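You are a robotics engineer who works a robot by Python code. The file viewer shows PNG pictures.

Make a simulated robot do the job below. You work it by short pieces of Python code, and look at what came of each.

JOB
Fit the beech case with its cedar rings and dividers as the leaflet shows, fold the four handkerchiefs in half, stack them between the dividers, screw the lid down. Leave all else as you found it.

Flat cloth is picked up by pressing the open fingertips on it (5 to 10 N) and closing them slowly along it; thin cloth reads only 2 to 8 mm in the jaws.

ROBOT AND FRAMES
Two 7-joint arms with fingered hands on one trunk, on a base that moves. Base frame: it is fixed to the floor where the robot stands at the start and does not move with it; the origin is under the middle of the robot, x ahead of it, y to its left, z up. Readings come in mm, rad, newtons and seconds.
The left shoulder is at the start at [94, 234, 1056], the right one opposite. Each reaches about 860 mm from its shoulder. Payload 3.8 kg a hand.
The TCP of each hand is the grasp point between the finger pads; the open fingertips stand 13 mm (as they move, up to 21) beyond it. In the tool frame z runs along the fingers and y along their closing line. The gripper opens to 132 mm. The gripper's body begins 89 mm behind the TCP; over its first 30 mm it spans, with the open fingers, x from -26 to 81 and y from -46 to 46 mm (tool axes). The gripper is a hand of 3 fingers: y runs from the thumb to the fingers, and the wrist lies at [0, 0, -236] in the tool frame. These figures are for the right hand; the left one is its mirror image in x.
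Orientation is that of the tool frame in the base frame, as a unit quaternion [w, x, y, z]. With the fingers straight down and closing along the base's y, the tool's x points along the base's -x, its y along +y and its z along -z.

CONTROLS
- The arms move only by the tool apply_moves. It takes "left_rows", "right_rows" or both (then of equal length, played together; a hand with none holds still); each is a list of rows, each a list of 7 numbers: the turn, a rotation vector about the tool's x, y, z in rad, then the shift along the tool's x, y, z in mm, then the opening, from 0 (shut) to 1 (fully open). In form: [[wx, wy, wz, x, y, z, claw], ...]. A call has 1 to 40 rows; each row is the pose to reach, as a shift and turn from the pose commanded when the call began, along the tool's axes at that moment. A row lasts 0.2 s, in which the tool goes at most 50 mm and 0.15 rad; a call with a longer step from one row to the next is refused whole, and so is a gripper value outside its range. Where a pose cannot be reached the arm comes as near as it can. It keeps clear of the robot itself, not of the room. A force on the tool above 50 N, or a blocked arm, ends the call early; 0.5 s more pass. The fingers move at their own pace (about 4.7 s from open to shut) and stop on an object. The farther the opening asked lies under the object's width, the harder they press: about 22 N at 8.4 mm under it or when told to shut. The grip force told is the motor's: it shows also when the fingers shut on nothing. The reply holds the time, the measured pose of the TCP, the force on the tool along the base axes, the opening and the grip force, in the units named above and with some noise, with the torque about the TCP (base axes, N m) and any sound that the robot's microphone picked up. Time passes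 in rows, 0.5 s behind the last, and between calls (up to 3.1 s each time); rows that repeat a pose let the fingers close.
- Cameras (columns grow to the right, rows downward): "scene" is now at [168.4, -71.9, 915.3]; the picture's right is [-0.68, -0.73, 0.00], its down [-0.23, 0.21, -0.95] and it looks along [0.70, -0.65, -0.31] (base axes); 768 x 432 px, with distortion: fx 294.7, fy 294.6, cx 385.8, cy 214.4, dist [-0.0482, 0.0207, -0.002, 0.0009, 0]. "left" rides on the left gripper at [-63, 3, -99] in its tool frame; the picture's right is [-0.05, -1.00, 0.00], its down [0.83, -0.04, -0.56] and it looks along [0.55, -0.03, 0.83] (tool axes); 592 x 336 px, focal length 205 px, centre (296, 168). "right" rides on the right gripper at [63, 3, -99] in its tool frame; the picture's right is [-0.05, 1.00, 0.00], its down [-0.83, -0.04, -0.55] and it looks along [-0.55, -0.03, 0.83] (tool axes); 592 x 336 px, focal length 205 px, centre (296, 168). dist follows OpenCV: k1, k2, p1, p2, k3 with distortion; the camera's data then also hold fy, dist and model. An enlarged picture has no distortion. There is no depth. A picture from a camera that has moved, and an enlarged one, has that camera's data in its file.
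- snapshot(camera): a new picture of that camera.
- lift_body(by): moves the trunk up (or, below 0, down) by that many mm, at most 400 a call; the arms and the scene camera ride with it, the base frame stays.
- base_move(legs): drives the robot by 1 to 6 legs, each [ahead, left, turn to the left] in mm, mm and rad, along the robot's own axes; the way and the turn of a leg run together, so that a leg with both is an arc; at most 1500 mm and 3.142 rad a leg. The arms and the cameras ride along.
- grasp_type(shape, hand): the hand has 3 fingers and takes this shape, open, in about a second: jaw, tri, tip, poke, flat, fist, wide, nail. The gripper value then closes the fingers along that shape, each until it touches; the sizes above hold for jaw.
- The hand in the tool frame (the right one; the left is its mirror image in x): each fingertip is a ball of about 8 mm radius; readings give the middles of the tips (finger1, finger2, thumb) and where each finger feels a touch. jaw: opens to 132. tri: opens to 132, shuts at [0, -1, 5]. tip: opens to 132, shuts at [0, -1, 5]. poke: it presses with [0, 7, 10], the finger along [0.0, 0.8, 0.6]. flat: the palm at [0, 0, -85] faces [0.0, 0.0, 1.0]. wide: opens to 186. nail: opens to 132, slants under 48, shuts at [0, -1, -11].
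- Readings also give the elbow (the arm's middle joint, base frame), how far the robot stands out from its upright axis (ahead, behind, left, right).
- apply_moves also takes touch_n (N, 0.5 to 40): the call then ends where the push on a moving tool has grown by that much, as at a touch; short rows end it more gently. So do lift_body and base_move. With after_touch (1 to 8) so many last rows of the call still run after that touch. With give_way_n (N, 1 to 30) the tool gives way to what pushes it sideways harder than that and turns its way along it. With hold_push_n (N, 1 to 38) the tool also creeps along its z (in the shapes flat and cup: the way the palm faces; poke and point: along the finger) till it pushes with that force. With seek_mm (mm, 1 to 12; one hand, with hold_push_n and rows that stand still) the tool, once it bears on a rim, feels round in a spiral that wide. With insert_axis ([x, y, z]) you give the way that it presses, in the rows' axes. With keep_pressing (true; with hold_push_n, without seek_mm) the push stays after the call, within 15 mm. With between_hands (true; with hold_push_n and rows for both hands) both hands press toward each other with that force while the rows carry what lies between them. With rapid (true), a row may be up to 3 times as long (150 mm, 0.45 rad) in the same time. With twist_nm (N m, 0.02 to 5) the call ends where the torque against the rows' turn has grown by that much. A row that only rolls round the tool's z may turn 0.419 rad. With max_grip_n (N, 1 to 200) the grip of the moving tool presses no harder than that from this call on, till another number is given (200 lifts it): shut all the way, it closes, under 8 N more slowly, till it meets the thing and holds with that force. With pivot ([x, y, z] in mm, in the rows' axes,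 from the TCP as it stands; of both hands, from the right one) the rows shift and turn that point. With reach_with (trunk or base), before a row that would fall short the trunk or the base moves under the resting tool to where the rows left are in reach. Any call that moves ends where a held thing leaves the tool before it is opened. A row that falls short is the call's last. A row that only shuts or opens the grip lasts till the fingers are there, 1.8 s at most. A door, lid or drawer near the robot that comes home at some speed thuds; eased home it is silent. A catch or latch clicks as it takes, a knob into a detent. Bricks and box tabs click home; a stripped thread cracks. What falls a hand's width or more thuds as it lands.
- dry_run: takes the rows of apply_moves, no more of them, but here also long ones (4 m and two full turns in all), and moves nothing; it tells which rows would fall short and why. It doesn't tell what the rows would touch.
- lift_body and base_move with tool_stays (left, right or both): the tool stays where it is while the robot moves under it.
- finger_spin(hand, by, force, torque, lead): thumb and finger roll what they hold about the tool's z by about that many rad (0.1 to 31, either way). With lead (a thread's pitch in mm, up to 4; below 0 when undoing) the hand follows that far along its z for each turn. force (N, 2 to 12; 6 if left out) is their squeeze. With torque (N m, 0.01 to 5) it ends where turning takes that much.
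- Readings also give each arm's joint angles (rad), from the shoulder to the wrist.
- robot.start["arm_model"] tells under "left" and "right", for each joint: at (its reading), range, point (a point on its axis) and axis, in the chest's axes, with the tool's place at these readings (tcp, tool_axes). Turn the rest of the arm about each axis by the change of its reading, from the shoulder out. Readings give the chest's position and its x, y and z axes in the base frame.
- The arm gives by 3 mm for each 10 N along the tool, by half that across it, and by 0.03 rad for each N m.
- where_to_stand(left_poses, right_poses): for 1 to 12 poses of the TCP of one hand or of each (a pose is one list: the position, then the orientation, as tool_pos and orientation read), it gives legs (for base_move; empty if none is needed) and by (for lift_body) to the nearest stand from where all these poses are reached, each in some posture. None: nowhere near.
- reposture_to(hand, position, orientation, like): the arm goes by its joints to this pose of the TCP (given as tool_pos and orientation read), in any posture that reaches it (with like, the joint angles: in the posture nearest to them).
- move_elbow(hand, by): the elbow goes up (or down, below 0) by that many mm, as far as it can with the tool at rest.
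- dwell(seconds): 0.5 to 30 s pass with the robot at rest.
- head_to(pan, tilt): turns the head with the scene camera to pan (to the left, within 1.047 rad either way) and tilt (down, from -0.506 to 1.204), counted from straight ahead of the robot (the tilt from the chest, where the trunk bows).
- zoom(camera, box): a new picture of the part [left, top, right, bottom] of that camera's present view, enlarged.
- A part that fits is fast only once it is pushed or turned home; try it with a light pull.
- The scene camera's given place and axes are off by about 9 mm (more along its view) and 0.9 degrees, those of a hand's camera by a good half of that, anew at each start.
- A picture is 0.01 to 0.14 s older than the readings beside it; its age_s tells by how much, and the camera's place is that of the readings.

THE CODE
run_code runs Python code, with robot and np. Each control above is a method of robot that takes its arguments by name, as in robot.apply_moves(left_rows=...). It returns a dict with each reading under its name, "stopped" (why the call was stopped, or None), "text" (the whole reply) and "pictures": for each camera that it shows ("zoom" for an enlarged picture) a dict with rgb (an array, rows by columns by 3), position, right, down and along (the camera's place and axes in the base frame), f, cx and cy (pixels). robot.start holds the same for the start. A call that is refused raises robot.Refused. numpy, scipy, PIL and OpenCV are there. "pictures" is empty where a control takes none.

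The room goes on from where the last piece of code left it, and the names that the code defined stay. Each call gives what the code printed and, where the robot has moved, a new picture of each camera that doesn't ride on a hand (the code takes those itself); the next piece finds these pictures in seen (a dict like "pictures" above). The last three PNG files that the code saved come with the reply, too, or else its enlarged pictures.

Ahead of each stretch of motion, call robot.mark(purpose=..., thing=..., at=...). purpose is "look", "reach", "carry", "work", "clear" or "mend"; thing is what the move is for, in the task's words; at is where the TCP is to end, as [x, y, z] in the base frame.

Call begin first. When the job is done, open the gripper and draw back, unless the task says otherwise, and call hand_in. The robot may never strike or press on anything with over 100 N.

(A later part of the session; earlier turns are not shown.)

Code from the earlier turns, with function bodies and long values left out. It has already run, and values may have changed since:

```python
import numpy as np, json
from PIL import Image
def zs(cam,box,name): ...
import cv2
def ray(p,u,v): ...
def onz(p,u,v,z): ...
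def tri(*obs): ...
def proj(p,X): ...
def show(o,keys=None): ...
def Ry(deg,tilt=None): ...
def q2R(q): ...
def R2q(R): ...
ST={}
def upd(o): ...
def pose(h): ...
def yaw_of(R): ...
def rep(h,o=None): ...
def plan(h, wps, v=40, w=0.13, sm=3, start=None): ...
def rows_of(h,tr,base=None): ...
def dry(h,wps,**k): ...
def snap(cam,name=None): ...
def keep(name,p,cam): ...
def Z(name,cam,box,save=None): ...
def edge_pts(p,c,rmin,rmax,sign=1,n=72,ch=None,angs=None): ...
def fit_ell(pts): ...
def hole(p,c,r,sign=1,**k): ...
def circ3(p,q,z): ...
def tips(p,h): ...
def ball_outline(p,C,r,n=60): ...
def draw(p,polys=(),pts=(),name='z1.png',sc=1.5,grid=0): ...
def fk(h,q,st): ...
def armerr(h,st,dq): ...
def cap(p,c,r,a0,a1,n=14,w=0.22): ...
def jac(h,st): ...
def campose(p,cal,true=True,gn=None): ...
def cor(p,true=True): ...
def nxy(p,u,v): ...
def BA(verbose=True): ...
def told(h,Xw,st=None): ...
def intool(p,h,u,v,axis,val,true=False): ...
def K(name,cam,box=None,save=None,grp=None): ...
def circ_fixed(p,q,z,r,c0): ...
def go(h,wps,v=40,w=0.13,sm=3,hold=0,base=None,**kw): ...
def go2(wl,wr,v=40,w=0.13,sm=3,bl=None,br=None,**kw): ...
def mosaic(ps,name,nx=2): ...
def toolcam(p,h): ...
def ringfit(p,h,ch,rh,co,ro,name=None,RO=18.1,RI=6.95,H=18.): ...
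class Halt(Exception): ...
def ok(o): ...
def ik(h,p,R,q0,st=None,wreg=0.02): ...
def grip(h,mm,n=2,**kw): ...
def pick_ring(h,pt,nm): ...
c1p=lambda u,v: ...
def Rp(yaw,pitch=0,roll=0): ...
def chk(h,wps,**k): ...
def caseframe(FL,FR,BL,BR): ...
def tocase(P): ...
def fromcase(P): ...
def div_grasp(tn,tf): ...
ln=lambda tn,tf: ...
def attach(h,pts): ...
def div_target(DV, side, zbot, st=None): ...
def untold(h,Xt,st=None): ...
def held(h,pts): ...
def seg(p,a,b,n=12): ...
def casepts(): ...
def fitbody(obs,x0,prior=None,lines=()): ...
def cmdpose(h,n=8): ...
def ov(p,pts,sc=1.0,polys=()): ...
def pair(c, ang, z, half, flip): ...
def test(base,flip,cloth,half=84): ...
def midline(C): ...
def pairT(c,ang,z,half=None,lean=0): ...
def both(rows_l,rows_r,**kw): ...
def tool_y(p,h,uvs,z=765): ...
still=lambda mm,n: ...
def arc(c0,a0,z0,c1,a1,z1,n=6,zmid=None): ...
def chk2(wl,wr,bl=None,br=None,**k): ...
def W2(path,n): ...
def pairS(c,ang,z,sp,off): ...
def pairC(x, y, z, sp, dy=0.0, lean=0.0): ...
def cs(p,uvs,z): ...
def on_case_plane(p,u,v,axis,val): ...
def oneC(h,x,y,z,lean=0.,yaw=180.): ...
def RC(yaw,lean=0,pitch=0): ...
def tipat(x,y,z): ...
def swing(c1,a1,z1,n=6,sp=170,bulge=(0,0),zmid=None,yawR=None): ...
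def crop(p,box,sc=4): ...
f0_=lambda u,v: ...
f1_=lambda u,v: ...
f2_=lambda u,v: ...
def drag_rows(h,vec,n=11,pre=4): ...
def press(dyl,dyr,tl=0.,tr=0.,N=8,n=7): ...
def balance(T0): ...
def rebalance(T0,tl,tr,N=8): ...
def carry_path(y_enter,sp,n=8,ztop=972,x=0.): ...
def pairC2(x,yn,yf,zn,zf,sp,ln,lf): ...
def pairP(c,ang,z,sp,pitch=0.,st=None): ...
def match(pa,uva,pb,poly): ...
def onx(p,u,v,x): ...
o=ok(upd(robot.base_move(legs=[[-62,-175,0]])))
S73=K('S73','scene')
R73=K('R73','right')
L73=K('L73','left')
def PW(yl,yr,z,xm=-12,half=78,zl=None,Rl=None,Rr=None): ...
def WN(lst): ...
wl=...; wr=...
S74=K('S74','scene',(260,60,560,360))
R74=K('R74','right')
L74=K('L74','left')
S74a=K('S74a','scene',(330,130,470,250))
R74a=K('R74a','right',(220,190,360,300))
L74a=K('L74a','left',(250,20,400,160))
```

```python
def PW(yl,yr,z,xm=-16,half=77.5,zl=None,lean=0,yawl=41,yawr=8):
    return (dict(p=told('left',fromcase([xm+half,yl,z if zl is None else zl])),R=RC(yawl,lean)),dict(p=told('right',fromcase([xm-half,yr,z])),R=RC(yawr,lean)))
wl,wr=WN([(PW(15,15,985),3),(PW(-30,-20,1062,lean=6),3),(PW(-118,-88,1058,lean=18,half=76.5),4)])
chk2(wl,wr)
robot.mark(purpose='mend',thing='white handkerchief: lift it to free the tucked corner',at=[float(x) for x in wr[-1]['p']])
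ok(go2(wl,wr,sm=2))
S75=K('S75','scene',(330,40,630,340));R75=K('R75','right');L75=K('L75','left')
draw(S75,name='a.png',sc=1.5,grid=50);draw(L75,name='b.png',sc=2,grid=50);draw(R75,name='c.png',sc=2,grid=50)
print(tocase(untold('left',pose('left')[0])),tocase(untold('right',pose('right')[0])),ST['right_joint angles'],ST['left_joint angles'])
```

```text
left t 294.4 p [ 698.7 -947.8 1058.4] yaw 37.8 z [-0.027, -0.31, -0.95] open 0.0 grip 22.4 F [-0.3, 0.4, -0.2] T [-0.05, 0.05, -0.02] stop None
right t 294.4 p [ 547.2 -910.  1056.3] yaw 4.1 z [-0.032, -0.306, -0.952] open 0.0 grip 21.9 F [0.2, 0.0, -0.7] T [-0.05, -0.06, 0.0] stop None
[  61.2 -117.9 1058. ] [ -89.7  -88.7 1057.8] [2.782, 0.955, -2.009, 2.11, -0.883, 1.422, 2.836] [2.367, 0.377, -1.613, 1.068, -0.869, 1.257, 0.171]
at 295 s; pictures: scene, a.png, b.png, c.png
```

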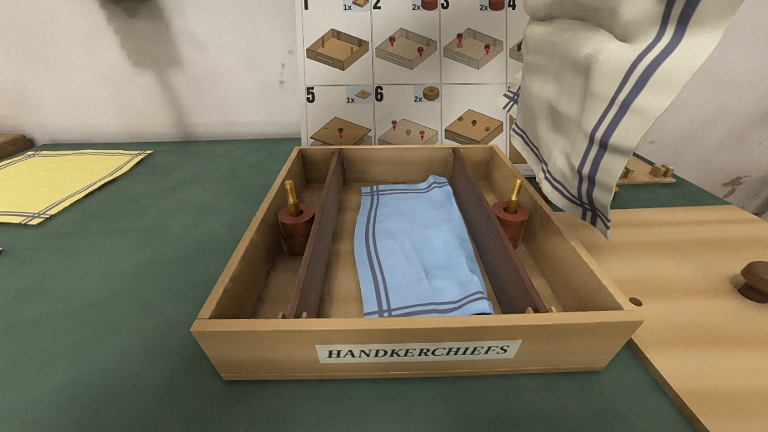

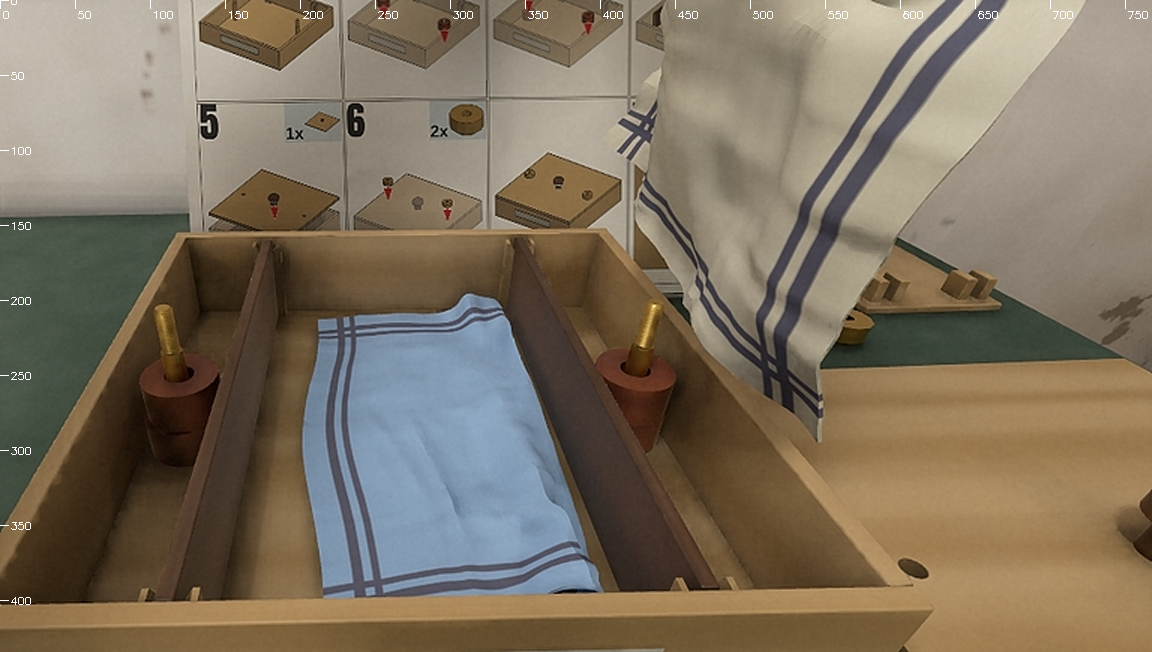

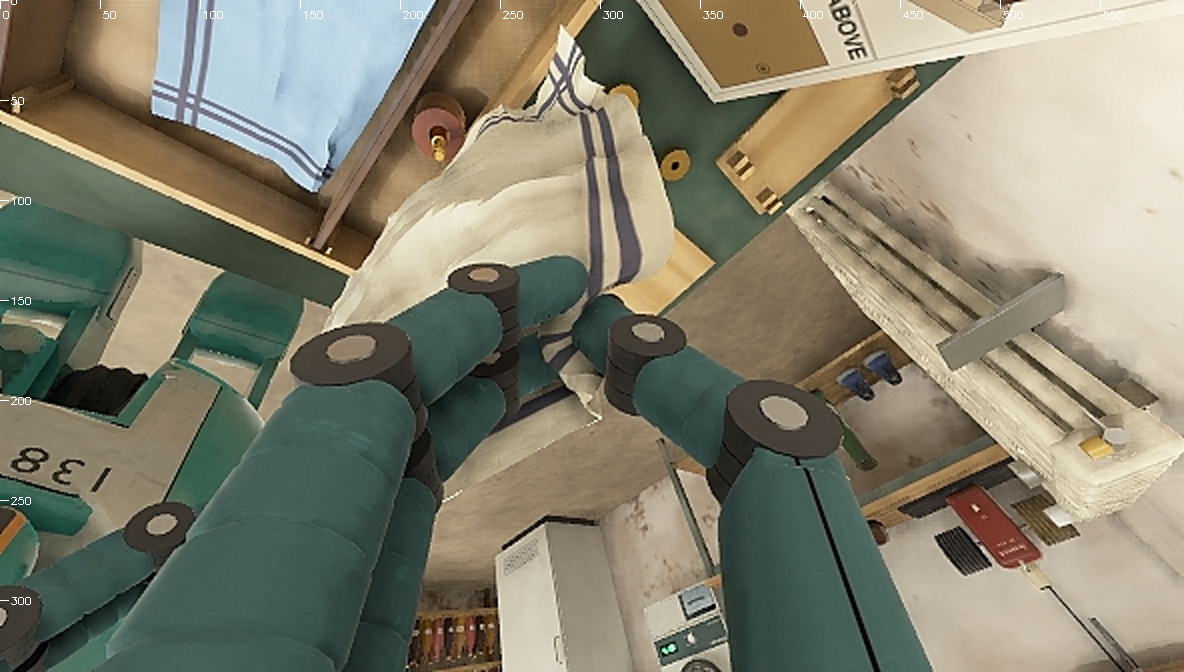

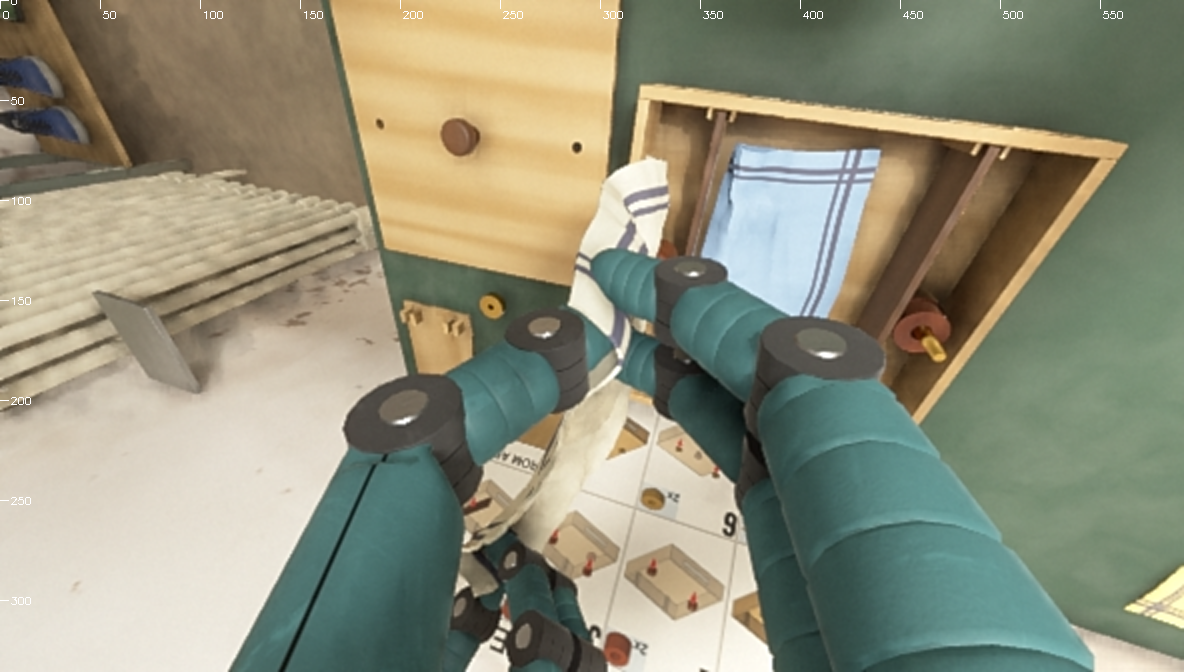

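```python
C_=tri((cor(S75),405,93),(cor(L75),280,13));print(tocase(C_[0]),C_[1])
wl,wr=WN([(PW(-112,-86,1012,lean=18,half=76.5),3),(PW(-72,-58,996,lean=15),2.5),(PW(-22,-18,985,lean=10),2.5),(PW(22,22,962,lean=5,yawr=12),2.5),(PW(50,50,925,yawr=14),3)])
chk2(wl,wr)
robot.mark(purpose='work',thing='fold the white handkerchief into the case: lay the lower half',at=[float(x) for x in wr[-1]['p']])
ok(go2(wl,wr,sm=2))
S76=K('S76','scene',(260,60,560,360));R76=K('R76','right');L76=K('L76','left')
Image.fromarray(S76['rgb']).save('a.png');mosaic([cv2.resize(L76['rgb'],None,fx=1.3,fy=1.3),cv2.resize(R76['rgb'],None,fx=1.3,fy=1.3)],'b.png')
print(tocase(untold('left',pose('left')[0])),tocase(untold('right',pose('right')[0])),ST['right_joint angles'])
```

```text
[ 107.  -111.7  886.8] [2.2, 2.2]
left t 299.9 p [ 712.5 -779.5  925.1] yaw 36.3 z [0.004, -0.005, -1.0] open 0.0 grip 21.9 F [-0.1, -0.2, -0.1] T [0.01, 0.06, -0.02] stop None
right t 299.9 p [ 554.2 -771.7  923.8] yaw 9.2 z [0.004, 0.004, -1.0] open 0.0 grip 21.7 F [0.2, 0.2, -0.5] T [-0.05, -0.04, -0.03] stop None
[ 62.1  50.8 925. ] [-94.   49.9 925.2] [2.529, 0.644, -1.986, 2.063, -1.108, 0.883, 3.012]
at 300 s; pictures: scene, a.png, b.png
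```

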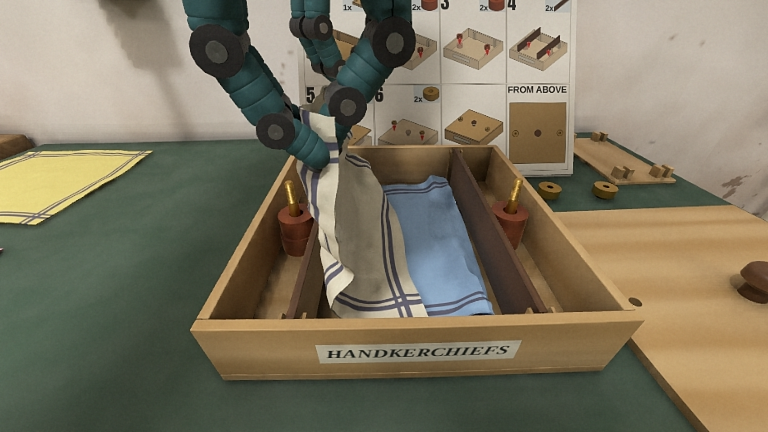

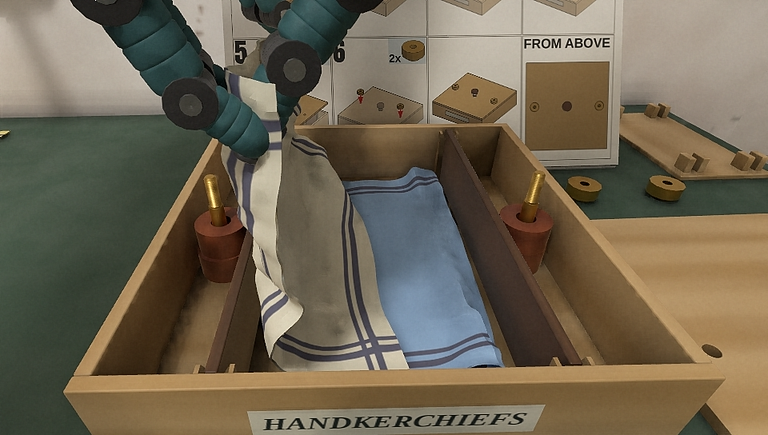

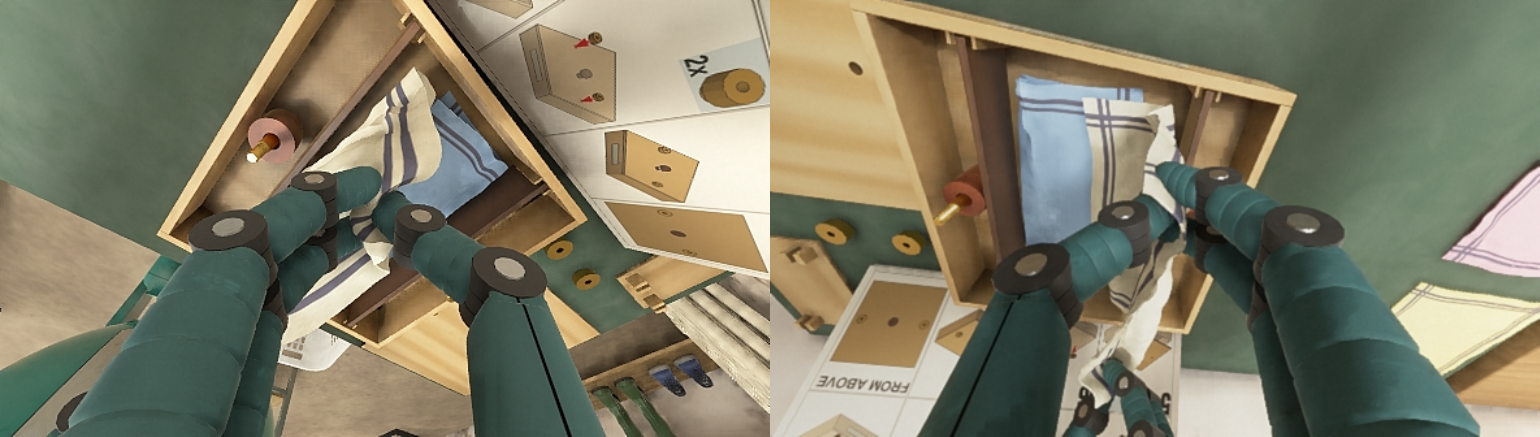

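```python
S76a=K('S76a','scene',(330,130,470,250));R76a=K('R76a','right',(230,180,350,280));L76a=K('L76a','left',(250,20,400,160))
draw(S76a,name='a.png',sc=1.5,grid=50);draw(R76a,name='b.png',sc=1.5,grid=50);draw(L76a,name='c.png',sc=1.5,grid=50)
print(tocase(onz(cor(R76),313/1.3,97/1.3,781)))
```

```text
[-101.7  -15.5  781. ]
at 300 s; pictures: a.png, b.png, c.png
```

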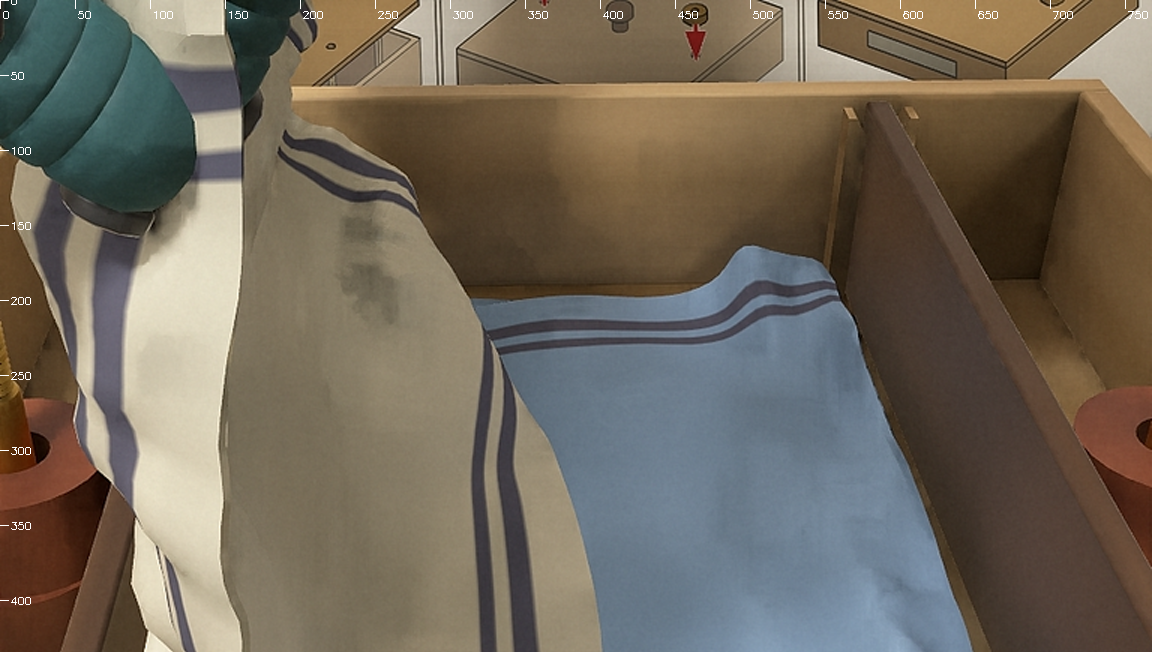

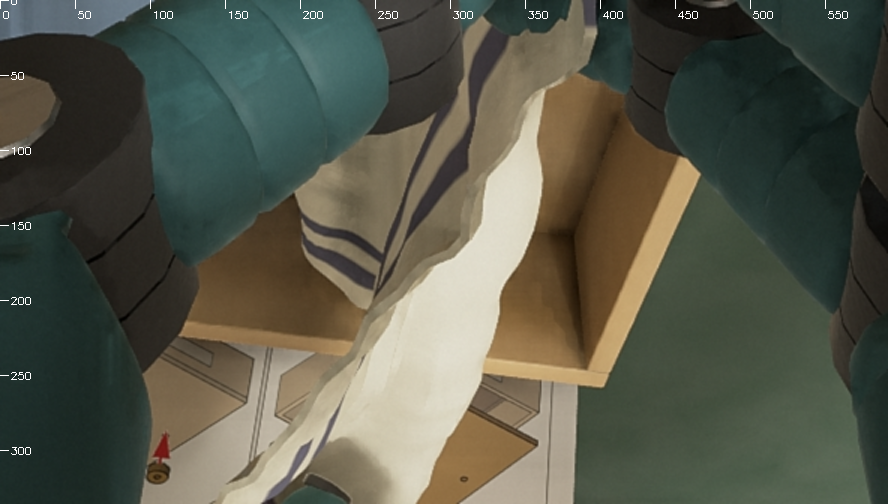

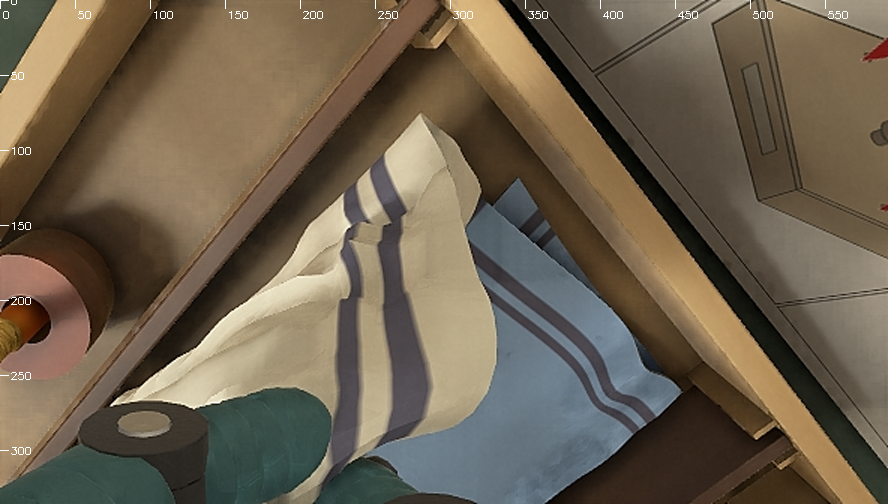

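```python
wl,wr=WN([(PW(55,55,1048,yawr=14,lean=-6),3.5),(PW(98,110,1052,lean=-16,yawr=14,half=77),2.5),(PW(92,104,1006,lean=-16,yawr=14,half=77),2.5),(PW(45,50,985,lean=-12,yawr=12),2.2),(PW(0,0,960,lean=-8),2.2),(PW(-40,-40,927,lean=-4),2.5),(PW(-50,-50,897),2.5)])
chk2(wl,wr)
robot.mark(purpose='work',thing='fold the white handkerchief into the case: lay the lower half',at=[float(x) for x in wr[-1]['p']])
ok(go2(wl,wr,sm=2))
S77=K('S77','scene',(260,60,560,360));R77=K('R77','right');L77=K('L77','left')
Image.fromarray(S77['rgb']).save('a.png');mosaic([cv2.resize(L77['rgb'],None,fx=1.3,fy=1.3),cv2.resize(R77['rgb'],None,fx=1.3,fy=1.3)],'b.png')
print(tocase(untold('left',pose('left')[0])),tocase(untold('right',pose('right')[0])),ST['right_joint angles'])
```

```text
left t 304.3 p [ 703.6 -880.   895.7] yaw 36.5 z [-0.001, 0.008, -1.0] open 0.0 grip 22.0 F [0.2, 0.1, 0.1] T [-0.05, 0.06, 0.0] stop None
right t 304.3 p [ 545.9 -871.   895.6] yaw 3.4 z [-0.002, -0.0, -1.0] open 0.0 grip 21.8 F [-0.1, -0.3, -0.3] T [0.06, -0.03, 0.01] stop None
[ 60.7 -50.1 895.3] [-93.6 -49.8 896.9] [2.663, 0.759, -2.349, 2.283, -1.171, 0.614, 3.005]
at 304 s; pictures: scene, a.png, b.png
```

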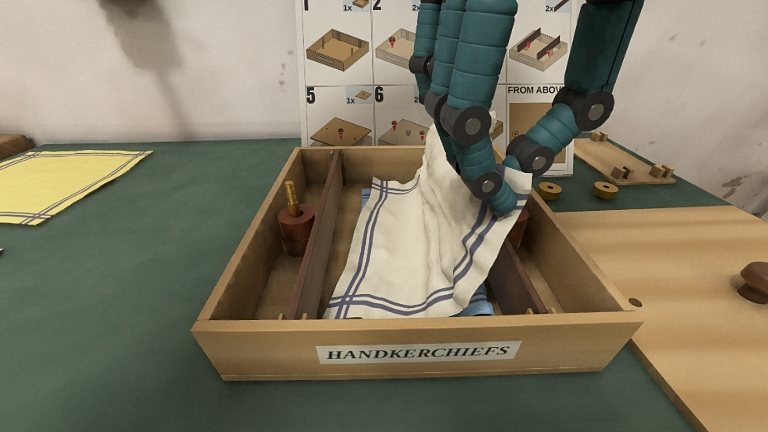

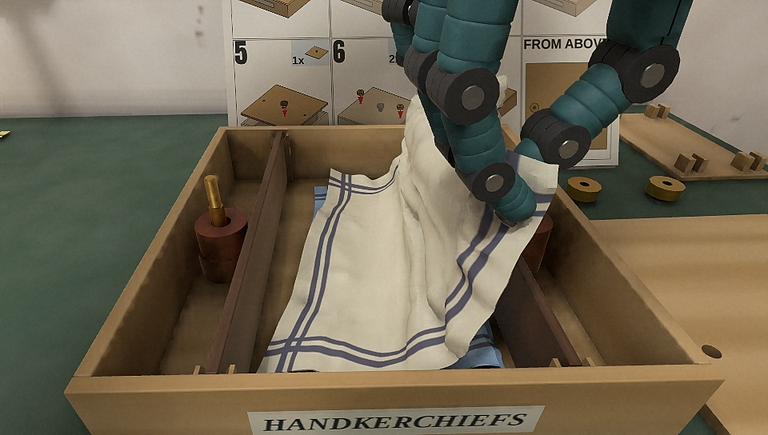

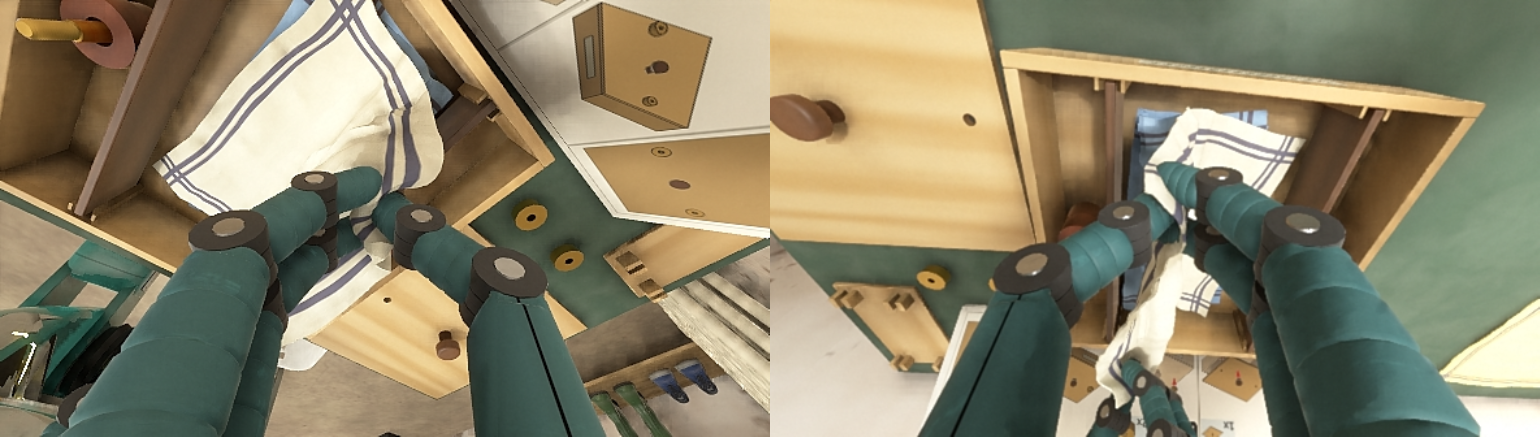

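```python
S77a=K('S77a','scene',(340,100,520,240));R77a=K('R77a','right',(230,170,380,330));L77a=K('L77a','left',(240,100,380,240))
draw(S77a,name='a.png',sc=1.5,grid=50);draw(R77a,name='b.png',sc=1.5,grid=50);draw(L77a,name='c.png',sc=1.5,grid=50)
D_=tri((cor(R77),536/1.3,140/1.3),(cor(L77),153/1.3,165/1.3));print('D',tocase(D_[0]),D_[1])
C_=tri((cor(R77),435/1.3,315/1.3),(cor(S77),331,169));print('C',tocase(C_[0]),C_[1])
```

```text
D [-95.7  71.8 771.6] [1.4, 1.4]
C [130.1  31.2 778.9] [2.3, 2.3]
at 305 s; pictures: a.png, b.png, c.png
```

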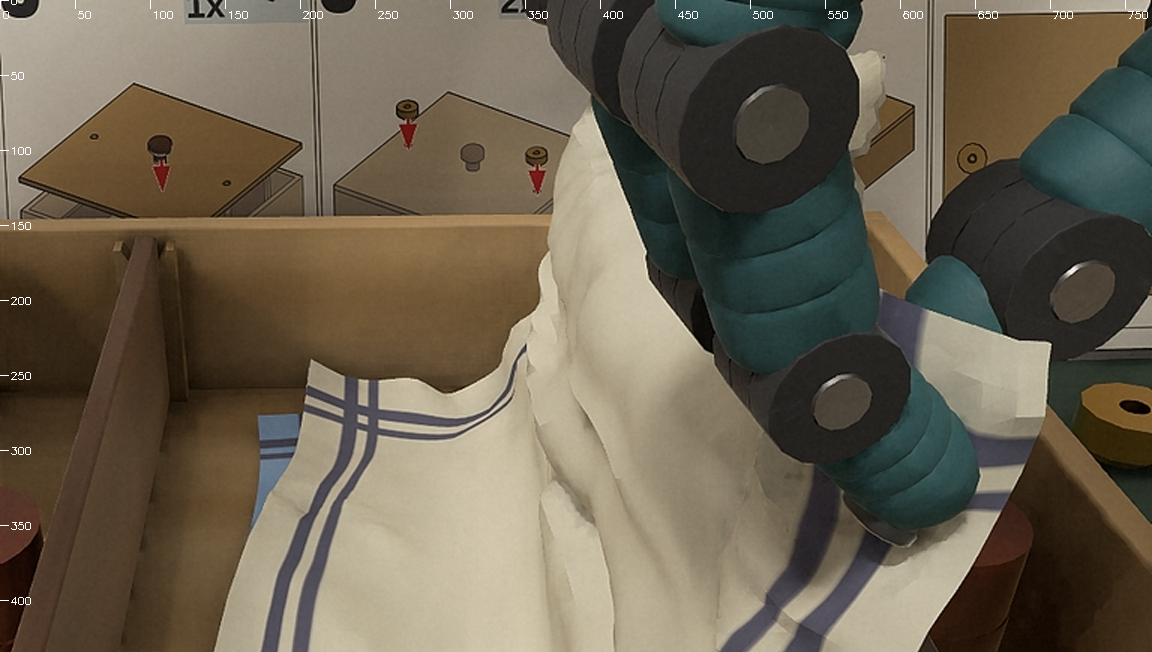

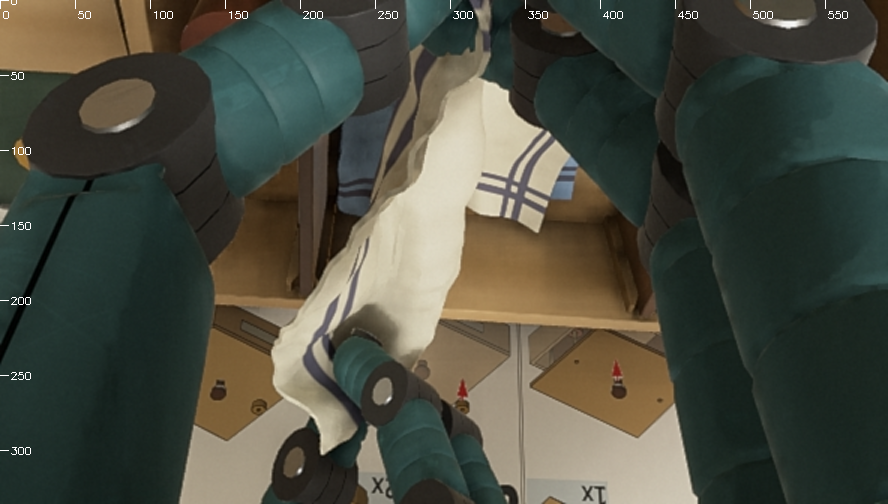

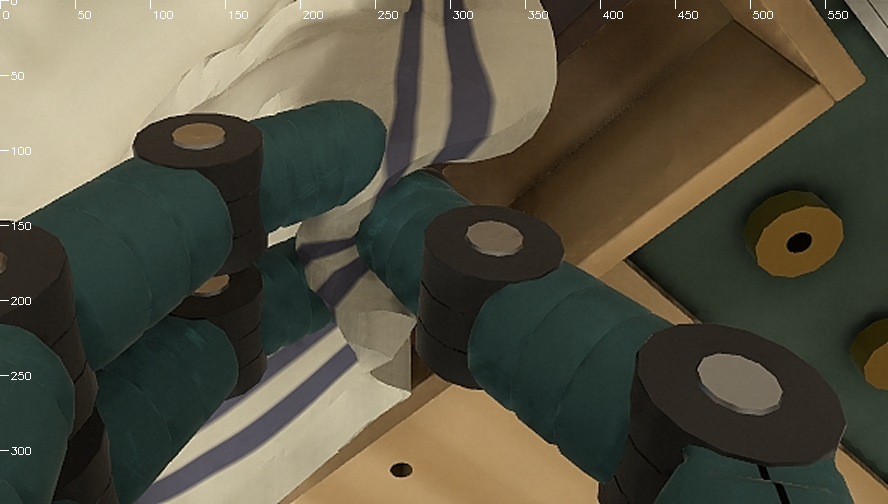

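```python
def PX(l,r,lean=0,yawl=41,yawr=8,leanr=None):
    print('spacing %.1f'%np.linalg.norm(np.array(l)-r),end='; ')
    return (dict(p=told('left',fromcase(l)),R=RC(yawl,lean)),dict(p=told('right',fromcase(r)),R=RC(yawr,lean if leanr is None else leanr)))
wl,wr=WN([(PX([50,-58,882],[-104,-76,897]),3.5),(PX([55,-50,870],[-100,-45,888]),2),(PX([62,-38,853],[-90,-8,867],yawl=38),3)])
chk2(wl,wr)
robot.mark(purpose='work',thing='fold the white handkerchief: bring the upper half over',at=[float(x) for x in wr[-1]['p']])
ok(go2(wl,wr,sm=1.5))
S78=K('S78','scene',(260,60,560,360));R78=K('R78','right');L78=K('L78','left')
draw(S78,name='a.png',sc=1.5,grid=50);draw(L78,name='b.png',sc=2,grid=50);draw(R78,name='c.png',sc=2,grid=50)
print(tocase(untold('left',pose('left')[0])),tocase(untold('right',pose('right')[0])),ST['right_joint angles'])
```

```text
spacing 155.8; spacing 156.1; spacing 155.6; left t 306.9 p [ 706.2 -868.   854.4] yaw 33.2 z [-0.004, 0.001, -1.0] open 0.0 grip 22.3 F [-1.3, 0.6, 0.2] T [0.0, 0.09, -0.02] stop None
right t 306.9 p [ 553.1 -829.   865. ] yaw 3.4 z [0.0, -0.002, -1.0] open 0.0 grip 21.5 F [1.6, -0.9, -0.4] T [0.05, -0.01, 0.01] stop None
[ 62.4 -38.  854.2] [-90.   -7.3 866.3] [2.651, 0.531, -2.375, 2.171, -1.073, 0.485, 3.012]
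at 307 s; pictures: scene, a.png, b.png, c.png
```

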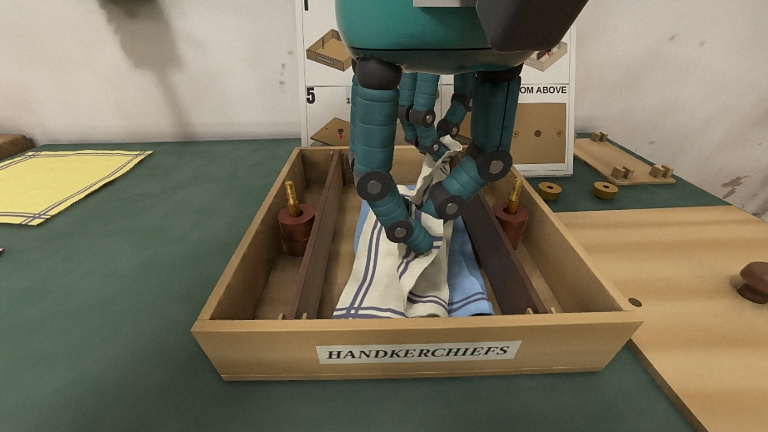

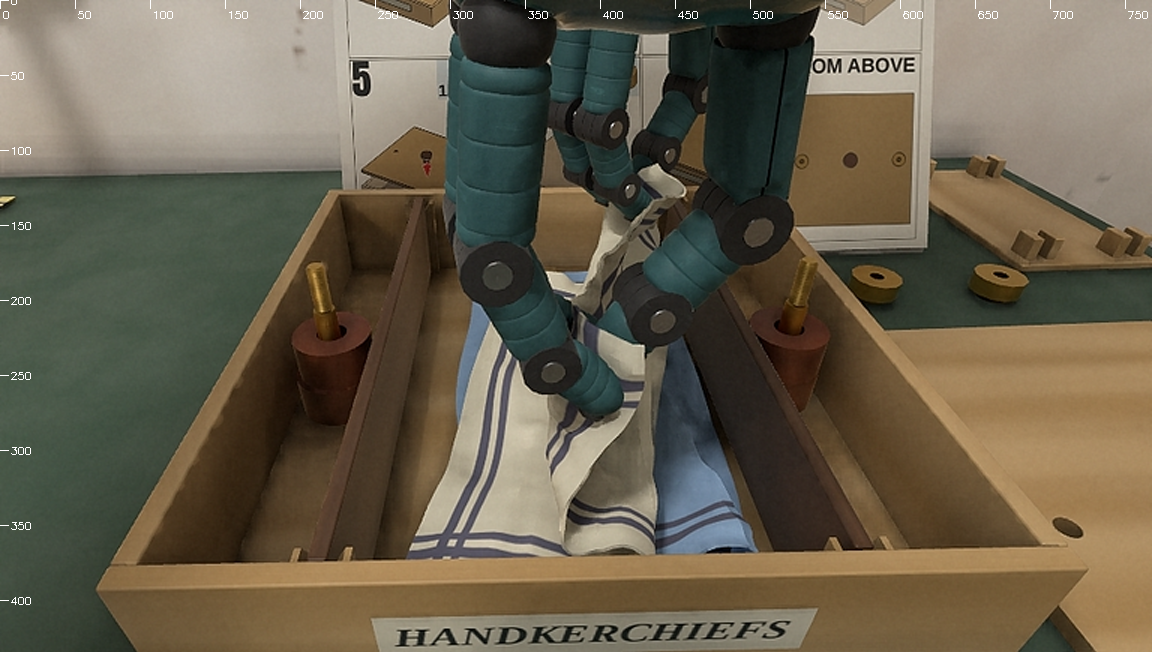

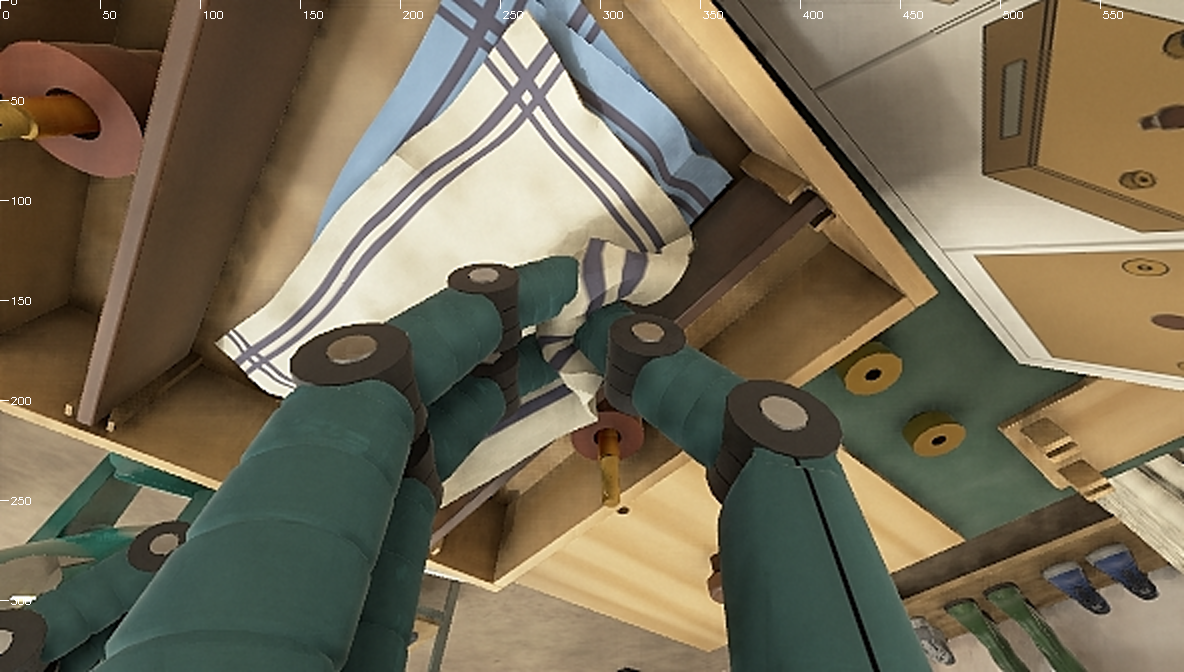

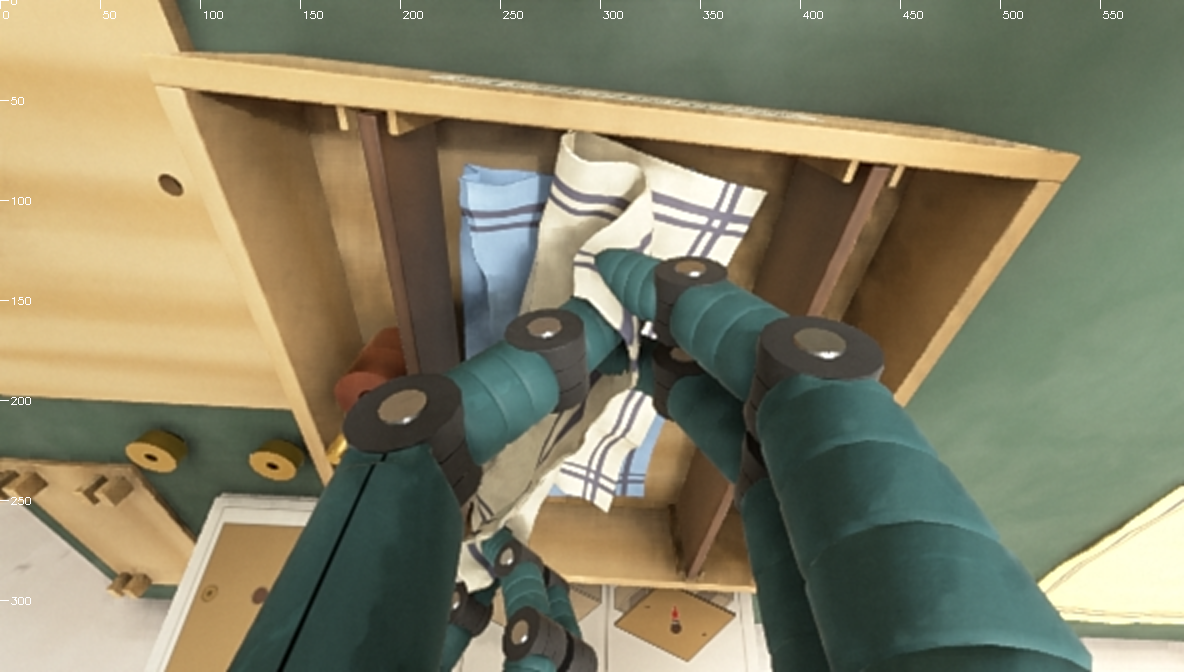

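```python
r_,l_=cor(R78),cor(L78)
D_=tri((r_,383,96),(l_,108,171));print('D',tocase(D_[0]),D_[1])
C_=tri((r_,304,256),(l_,263,5));print('C',tocase(C_[0]),C_[1])
print('near crease end',tocase(onz(r_,283,66,795)),'far crease end',tocase(onz(l_,346,120,797)))
print('A tip',[tocase(x) for x in [tri((r_,288,127),(cor(S78),429,230))[0]]])
print('blue top far corner',tocase(onz(cor(L76a),320,135,776)),'blue bottom far corner',tocase(onz(cor(L76a),347,120,771)))
```

```text
D [-107.8   66.5  772.4] [1.8, 1.8]
C [108.6  20.  791.6] [2.2, 2.2]
near crease end [-126.9  -23.8  795. ] far crease end [ 93.4 -67.5 797. ]
A tip [array([-116.8,  -12.8,  884.9])]
blue top far corner [109.7  29.5 776. ] blue bottom far corner [122.4  24.1 771. ]
at 307 s; pictures: none, as the robot has not moved
```

```python
wl,wr=WN([(PX([57,-19,836],[-91,23,846],yawl=34,yawr=8,lean=6,leanr=0),2.5),(PX([56,-7,815],[-91,37,818],yawl=32,yawr=8,lean=14,leanr=3),3)])
chk2(wl,wr)
robot.mark(purpose='work',thing='fold the white handkerchief: set its corners on the lower ones',at=[float(x) for x in wr[-1]['p']])
ok(go2(wl,wr,sm=1.5))
S79=K('S79','scene',(300,120,520,340));R79=K('R79','right');L79=K('L79','left')
draw(S79,name='a.png',sc=1.5,grid=50);draw(L79,name='b.png',sc=2,grid=50);draw(R79,name='c.png',sc=2,grid=50)
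print(tocase(untold('left',pose('left')[0])),tocase(untold('right',pose('right')[0])),ST['right_joint angles'])
```

```text
spacing 154.2; spacing 153.5; left t 308.9 p [ 702.3 -836.7  814.4] yaw 27.8 z [-0.021, -0.244, -0.97] open 0.0 grip 22.0 F [-0.9, 0.4, 0.1] T [0.02, 0.07, -0.02] stop None
right t 308.9 p [ 555.5 -785.2  817.6] yaw 3.1 z [-0.005, -0.048, -0.999] open 0.0 grip 21.9 F [1.0, -1.1, -0.6] T [0.07, -0.06, 0.01] stop None
[ 56.2  -7.4 814.8] [-91.3  36.6 818.8] [2.595, 0.276, -2.379, 2.0, -0.944, 0.44, 3.009]
at 309 s; pictures: scene, a.png, b.png, c.png
```

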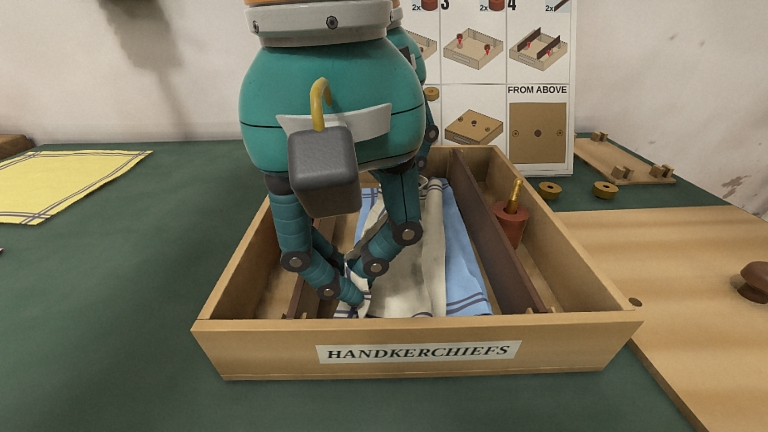

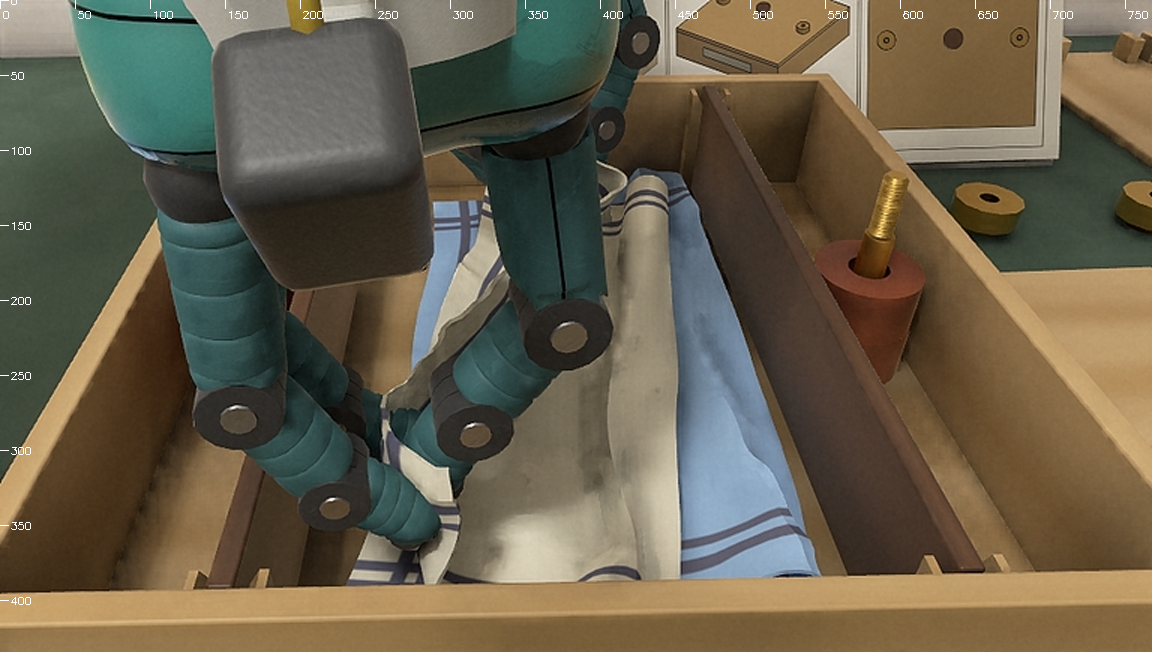

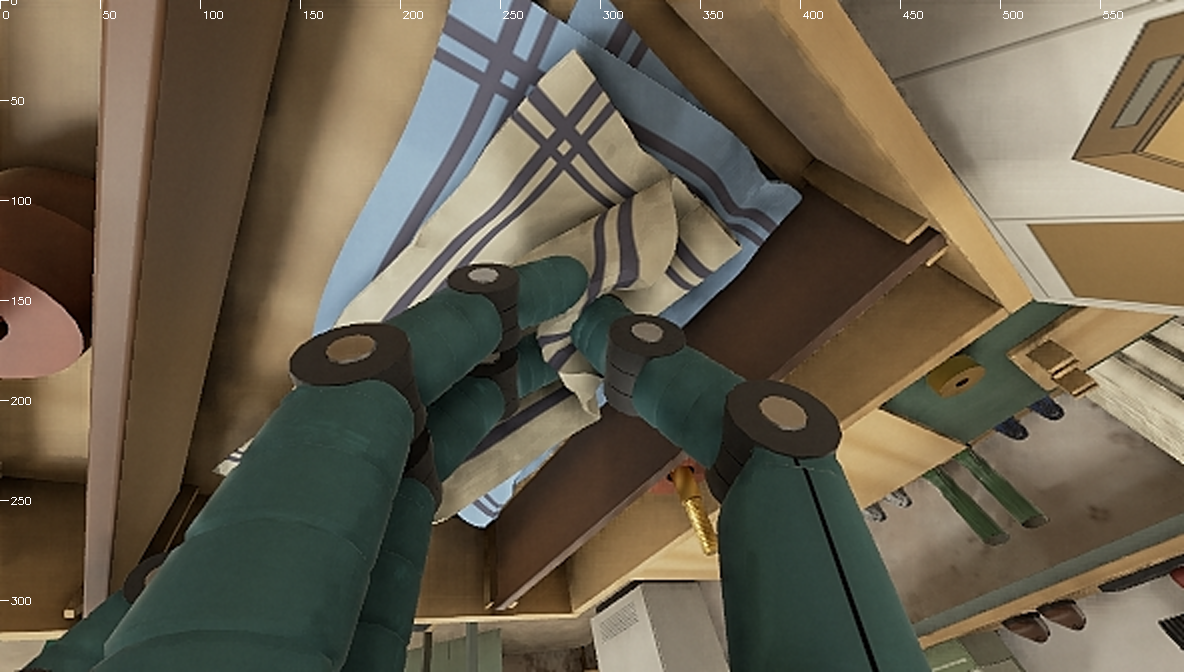

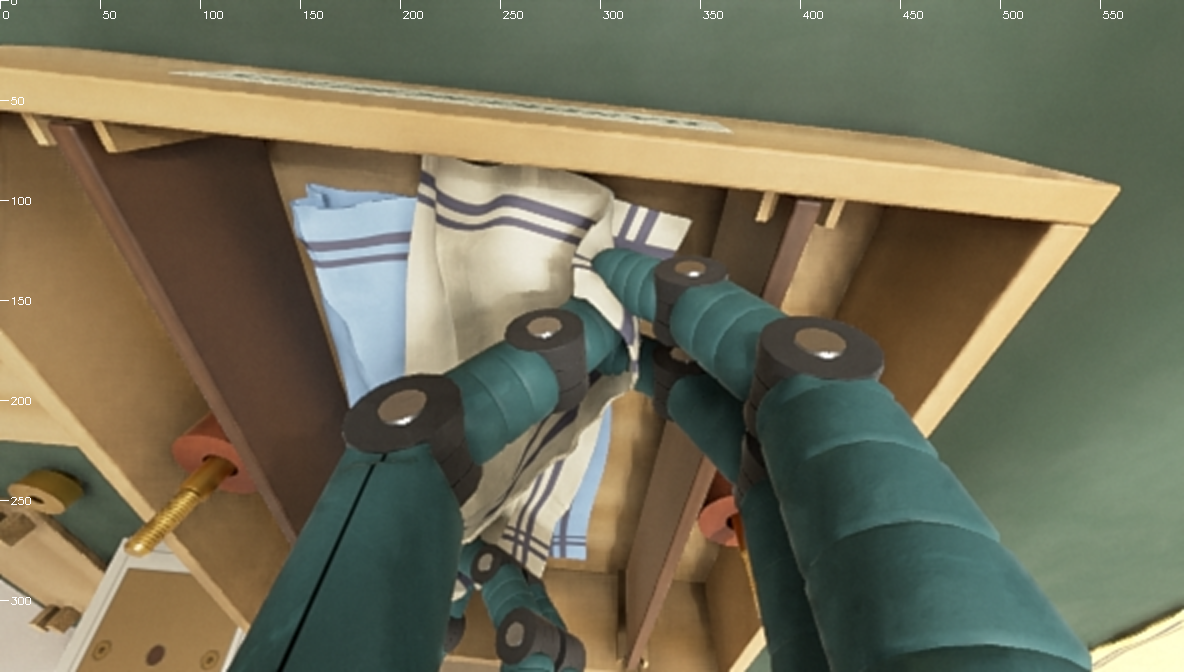

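```python
r_,l_,s_=cor(R79),cor(L79),cor(S79)
D_=tri((r_,345,109),(l_,106,236));print('D',tocase(D_[0]),D_[1])
C_=tri((r_,271,289),(l_,287,24));print('C',tocase(C_[0]),C_[1])
for z in (785,792,800): print(z,'near crease end',tocase(onz(r_,211,78,z)),'far crease end',tocase(onz(l_,369,124,z)),'mid',tocase(onz(s_,451,280,z)),'far',tocase(onz(s_,445,125,z)))
```

```text
D [-108.7   66.1  772.2] [2.7, 2.7]
C [109.3  21.2 788.5] [2.3, 2.3]
785 near crease end [-122.8  -20.9  785. ] far crease end [ 93.8 -57.3 785. ] mid [-48.1 -35.8 785. ] far [100.5 -59.2 785. ]
792 near crease end [-124.3  -17.8  792. ] far crease end [ 94.8 -50.9 792. ] mid [-55.1 -33.7 792. ] far [ 88.1 -56.3 792. ]
800 near crease end [-126.   -14.3  800. ] far crease end [ 95.9 -43.5 800. ] mid [-63.2 -31.2 800. ] far [ 73.9 -52.9 800. ]
at 309 s; pictures: none, as the robot has not moved
```

```python
def PV(y,z,lean=0,yawr=8,dy=0,dz=-20,xr=-92,yawl=38):
    dx=np.sqrt(153.5**2-dy**2-dz**2)
    return (dict(p=told('left',fromcase([xr+dx,y+dy,z+dz])),R=RC(yawl,lean)),dict(p=told('right',fromcase([xr,y,z])),R=RC(yawr,lean)))
wl,wr=WN([(PV(15,895,dy=-25,dz=-15),2.5),(PV(48,1045,lean=-6,yawr=14),3.6),(PV(106,1054,lean=-16,yawr=14),2.5),(PV(100,1006,lean=-16,yawr=14),2.5),(PV(48,985,lean=-12,yawr=12),2.2),(PV(-10,958,lean=-8),2.4),(PV(-45,916,lean=-4),2.5),(PV(-56,880),2.5)])
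chk2(wl,wr)
robot.mark(purpose='mend',thing='white handkerchief: lay its lower half again, square and at full length',at=[float(x) for x in wr[-1]['p']])
ok(go2(wl,wr,sm=2))
S80=K('S80','scene',(260,60,560,360));R80=K('R80','right');L80=K('L80','left')
draw(S80,name='a.png',sc=1.5,grid=50);draw(L80,name='b.png',sc=2,grid=50);draw(R80,name='c.png',sc=2,grid=50)
print(tocase(untold('left',pose('left')[0])),tocase(untold('right',pose('right')[0])),ST['right_joint angles'])
```

```text
left t 314.1 p [ 702.6 -885.7  859.5] yaw 33.5 z [0.004, 0.001, -1.0] open 0.0 grip 21.6 F [0.3, -0.1, 0.3] T [-0.01, 0.09, 0.0] stop None
right t 314.1 p [ 547.6 -876.8  878.7] yaw 3.3 z [0.002, 0.0, -1.0] open 0.0 grip 21.9 F [0.1, -0.2, -0.6] T [0.05, 0.01, 0.02] stop None
[ 60.1 -55.9 859.2] [-91.4 -55.5 880. ] [2.74, 0.604, -2.519, 2.278, -1.04, 0.405, 2.896]
at 314 s; pictures: scene, a.png, b.png, c.png
```

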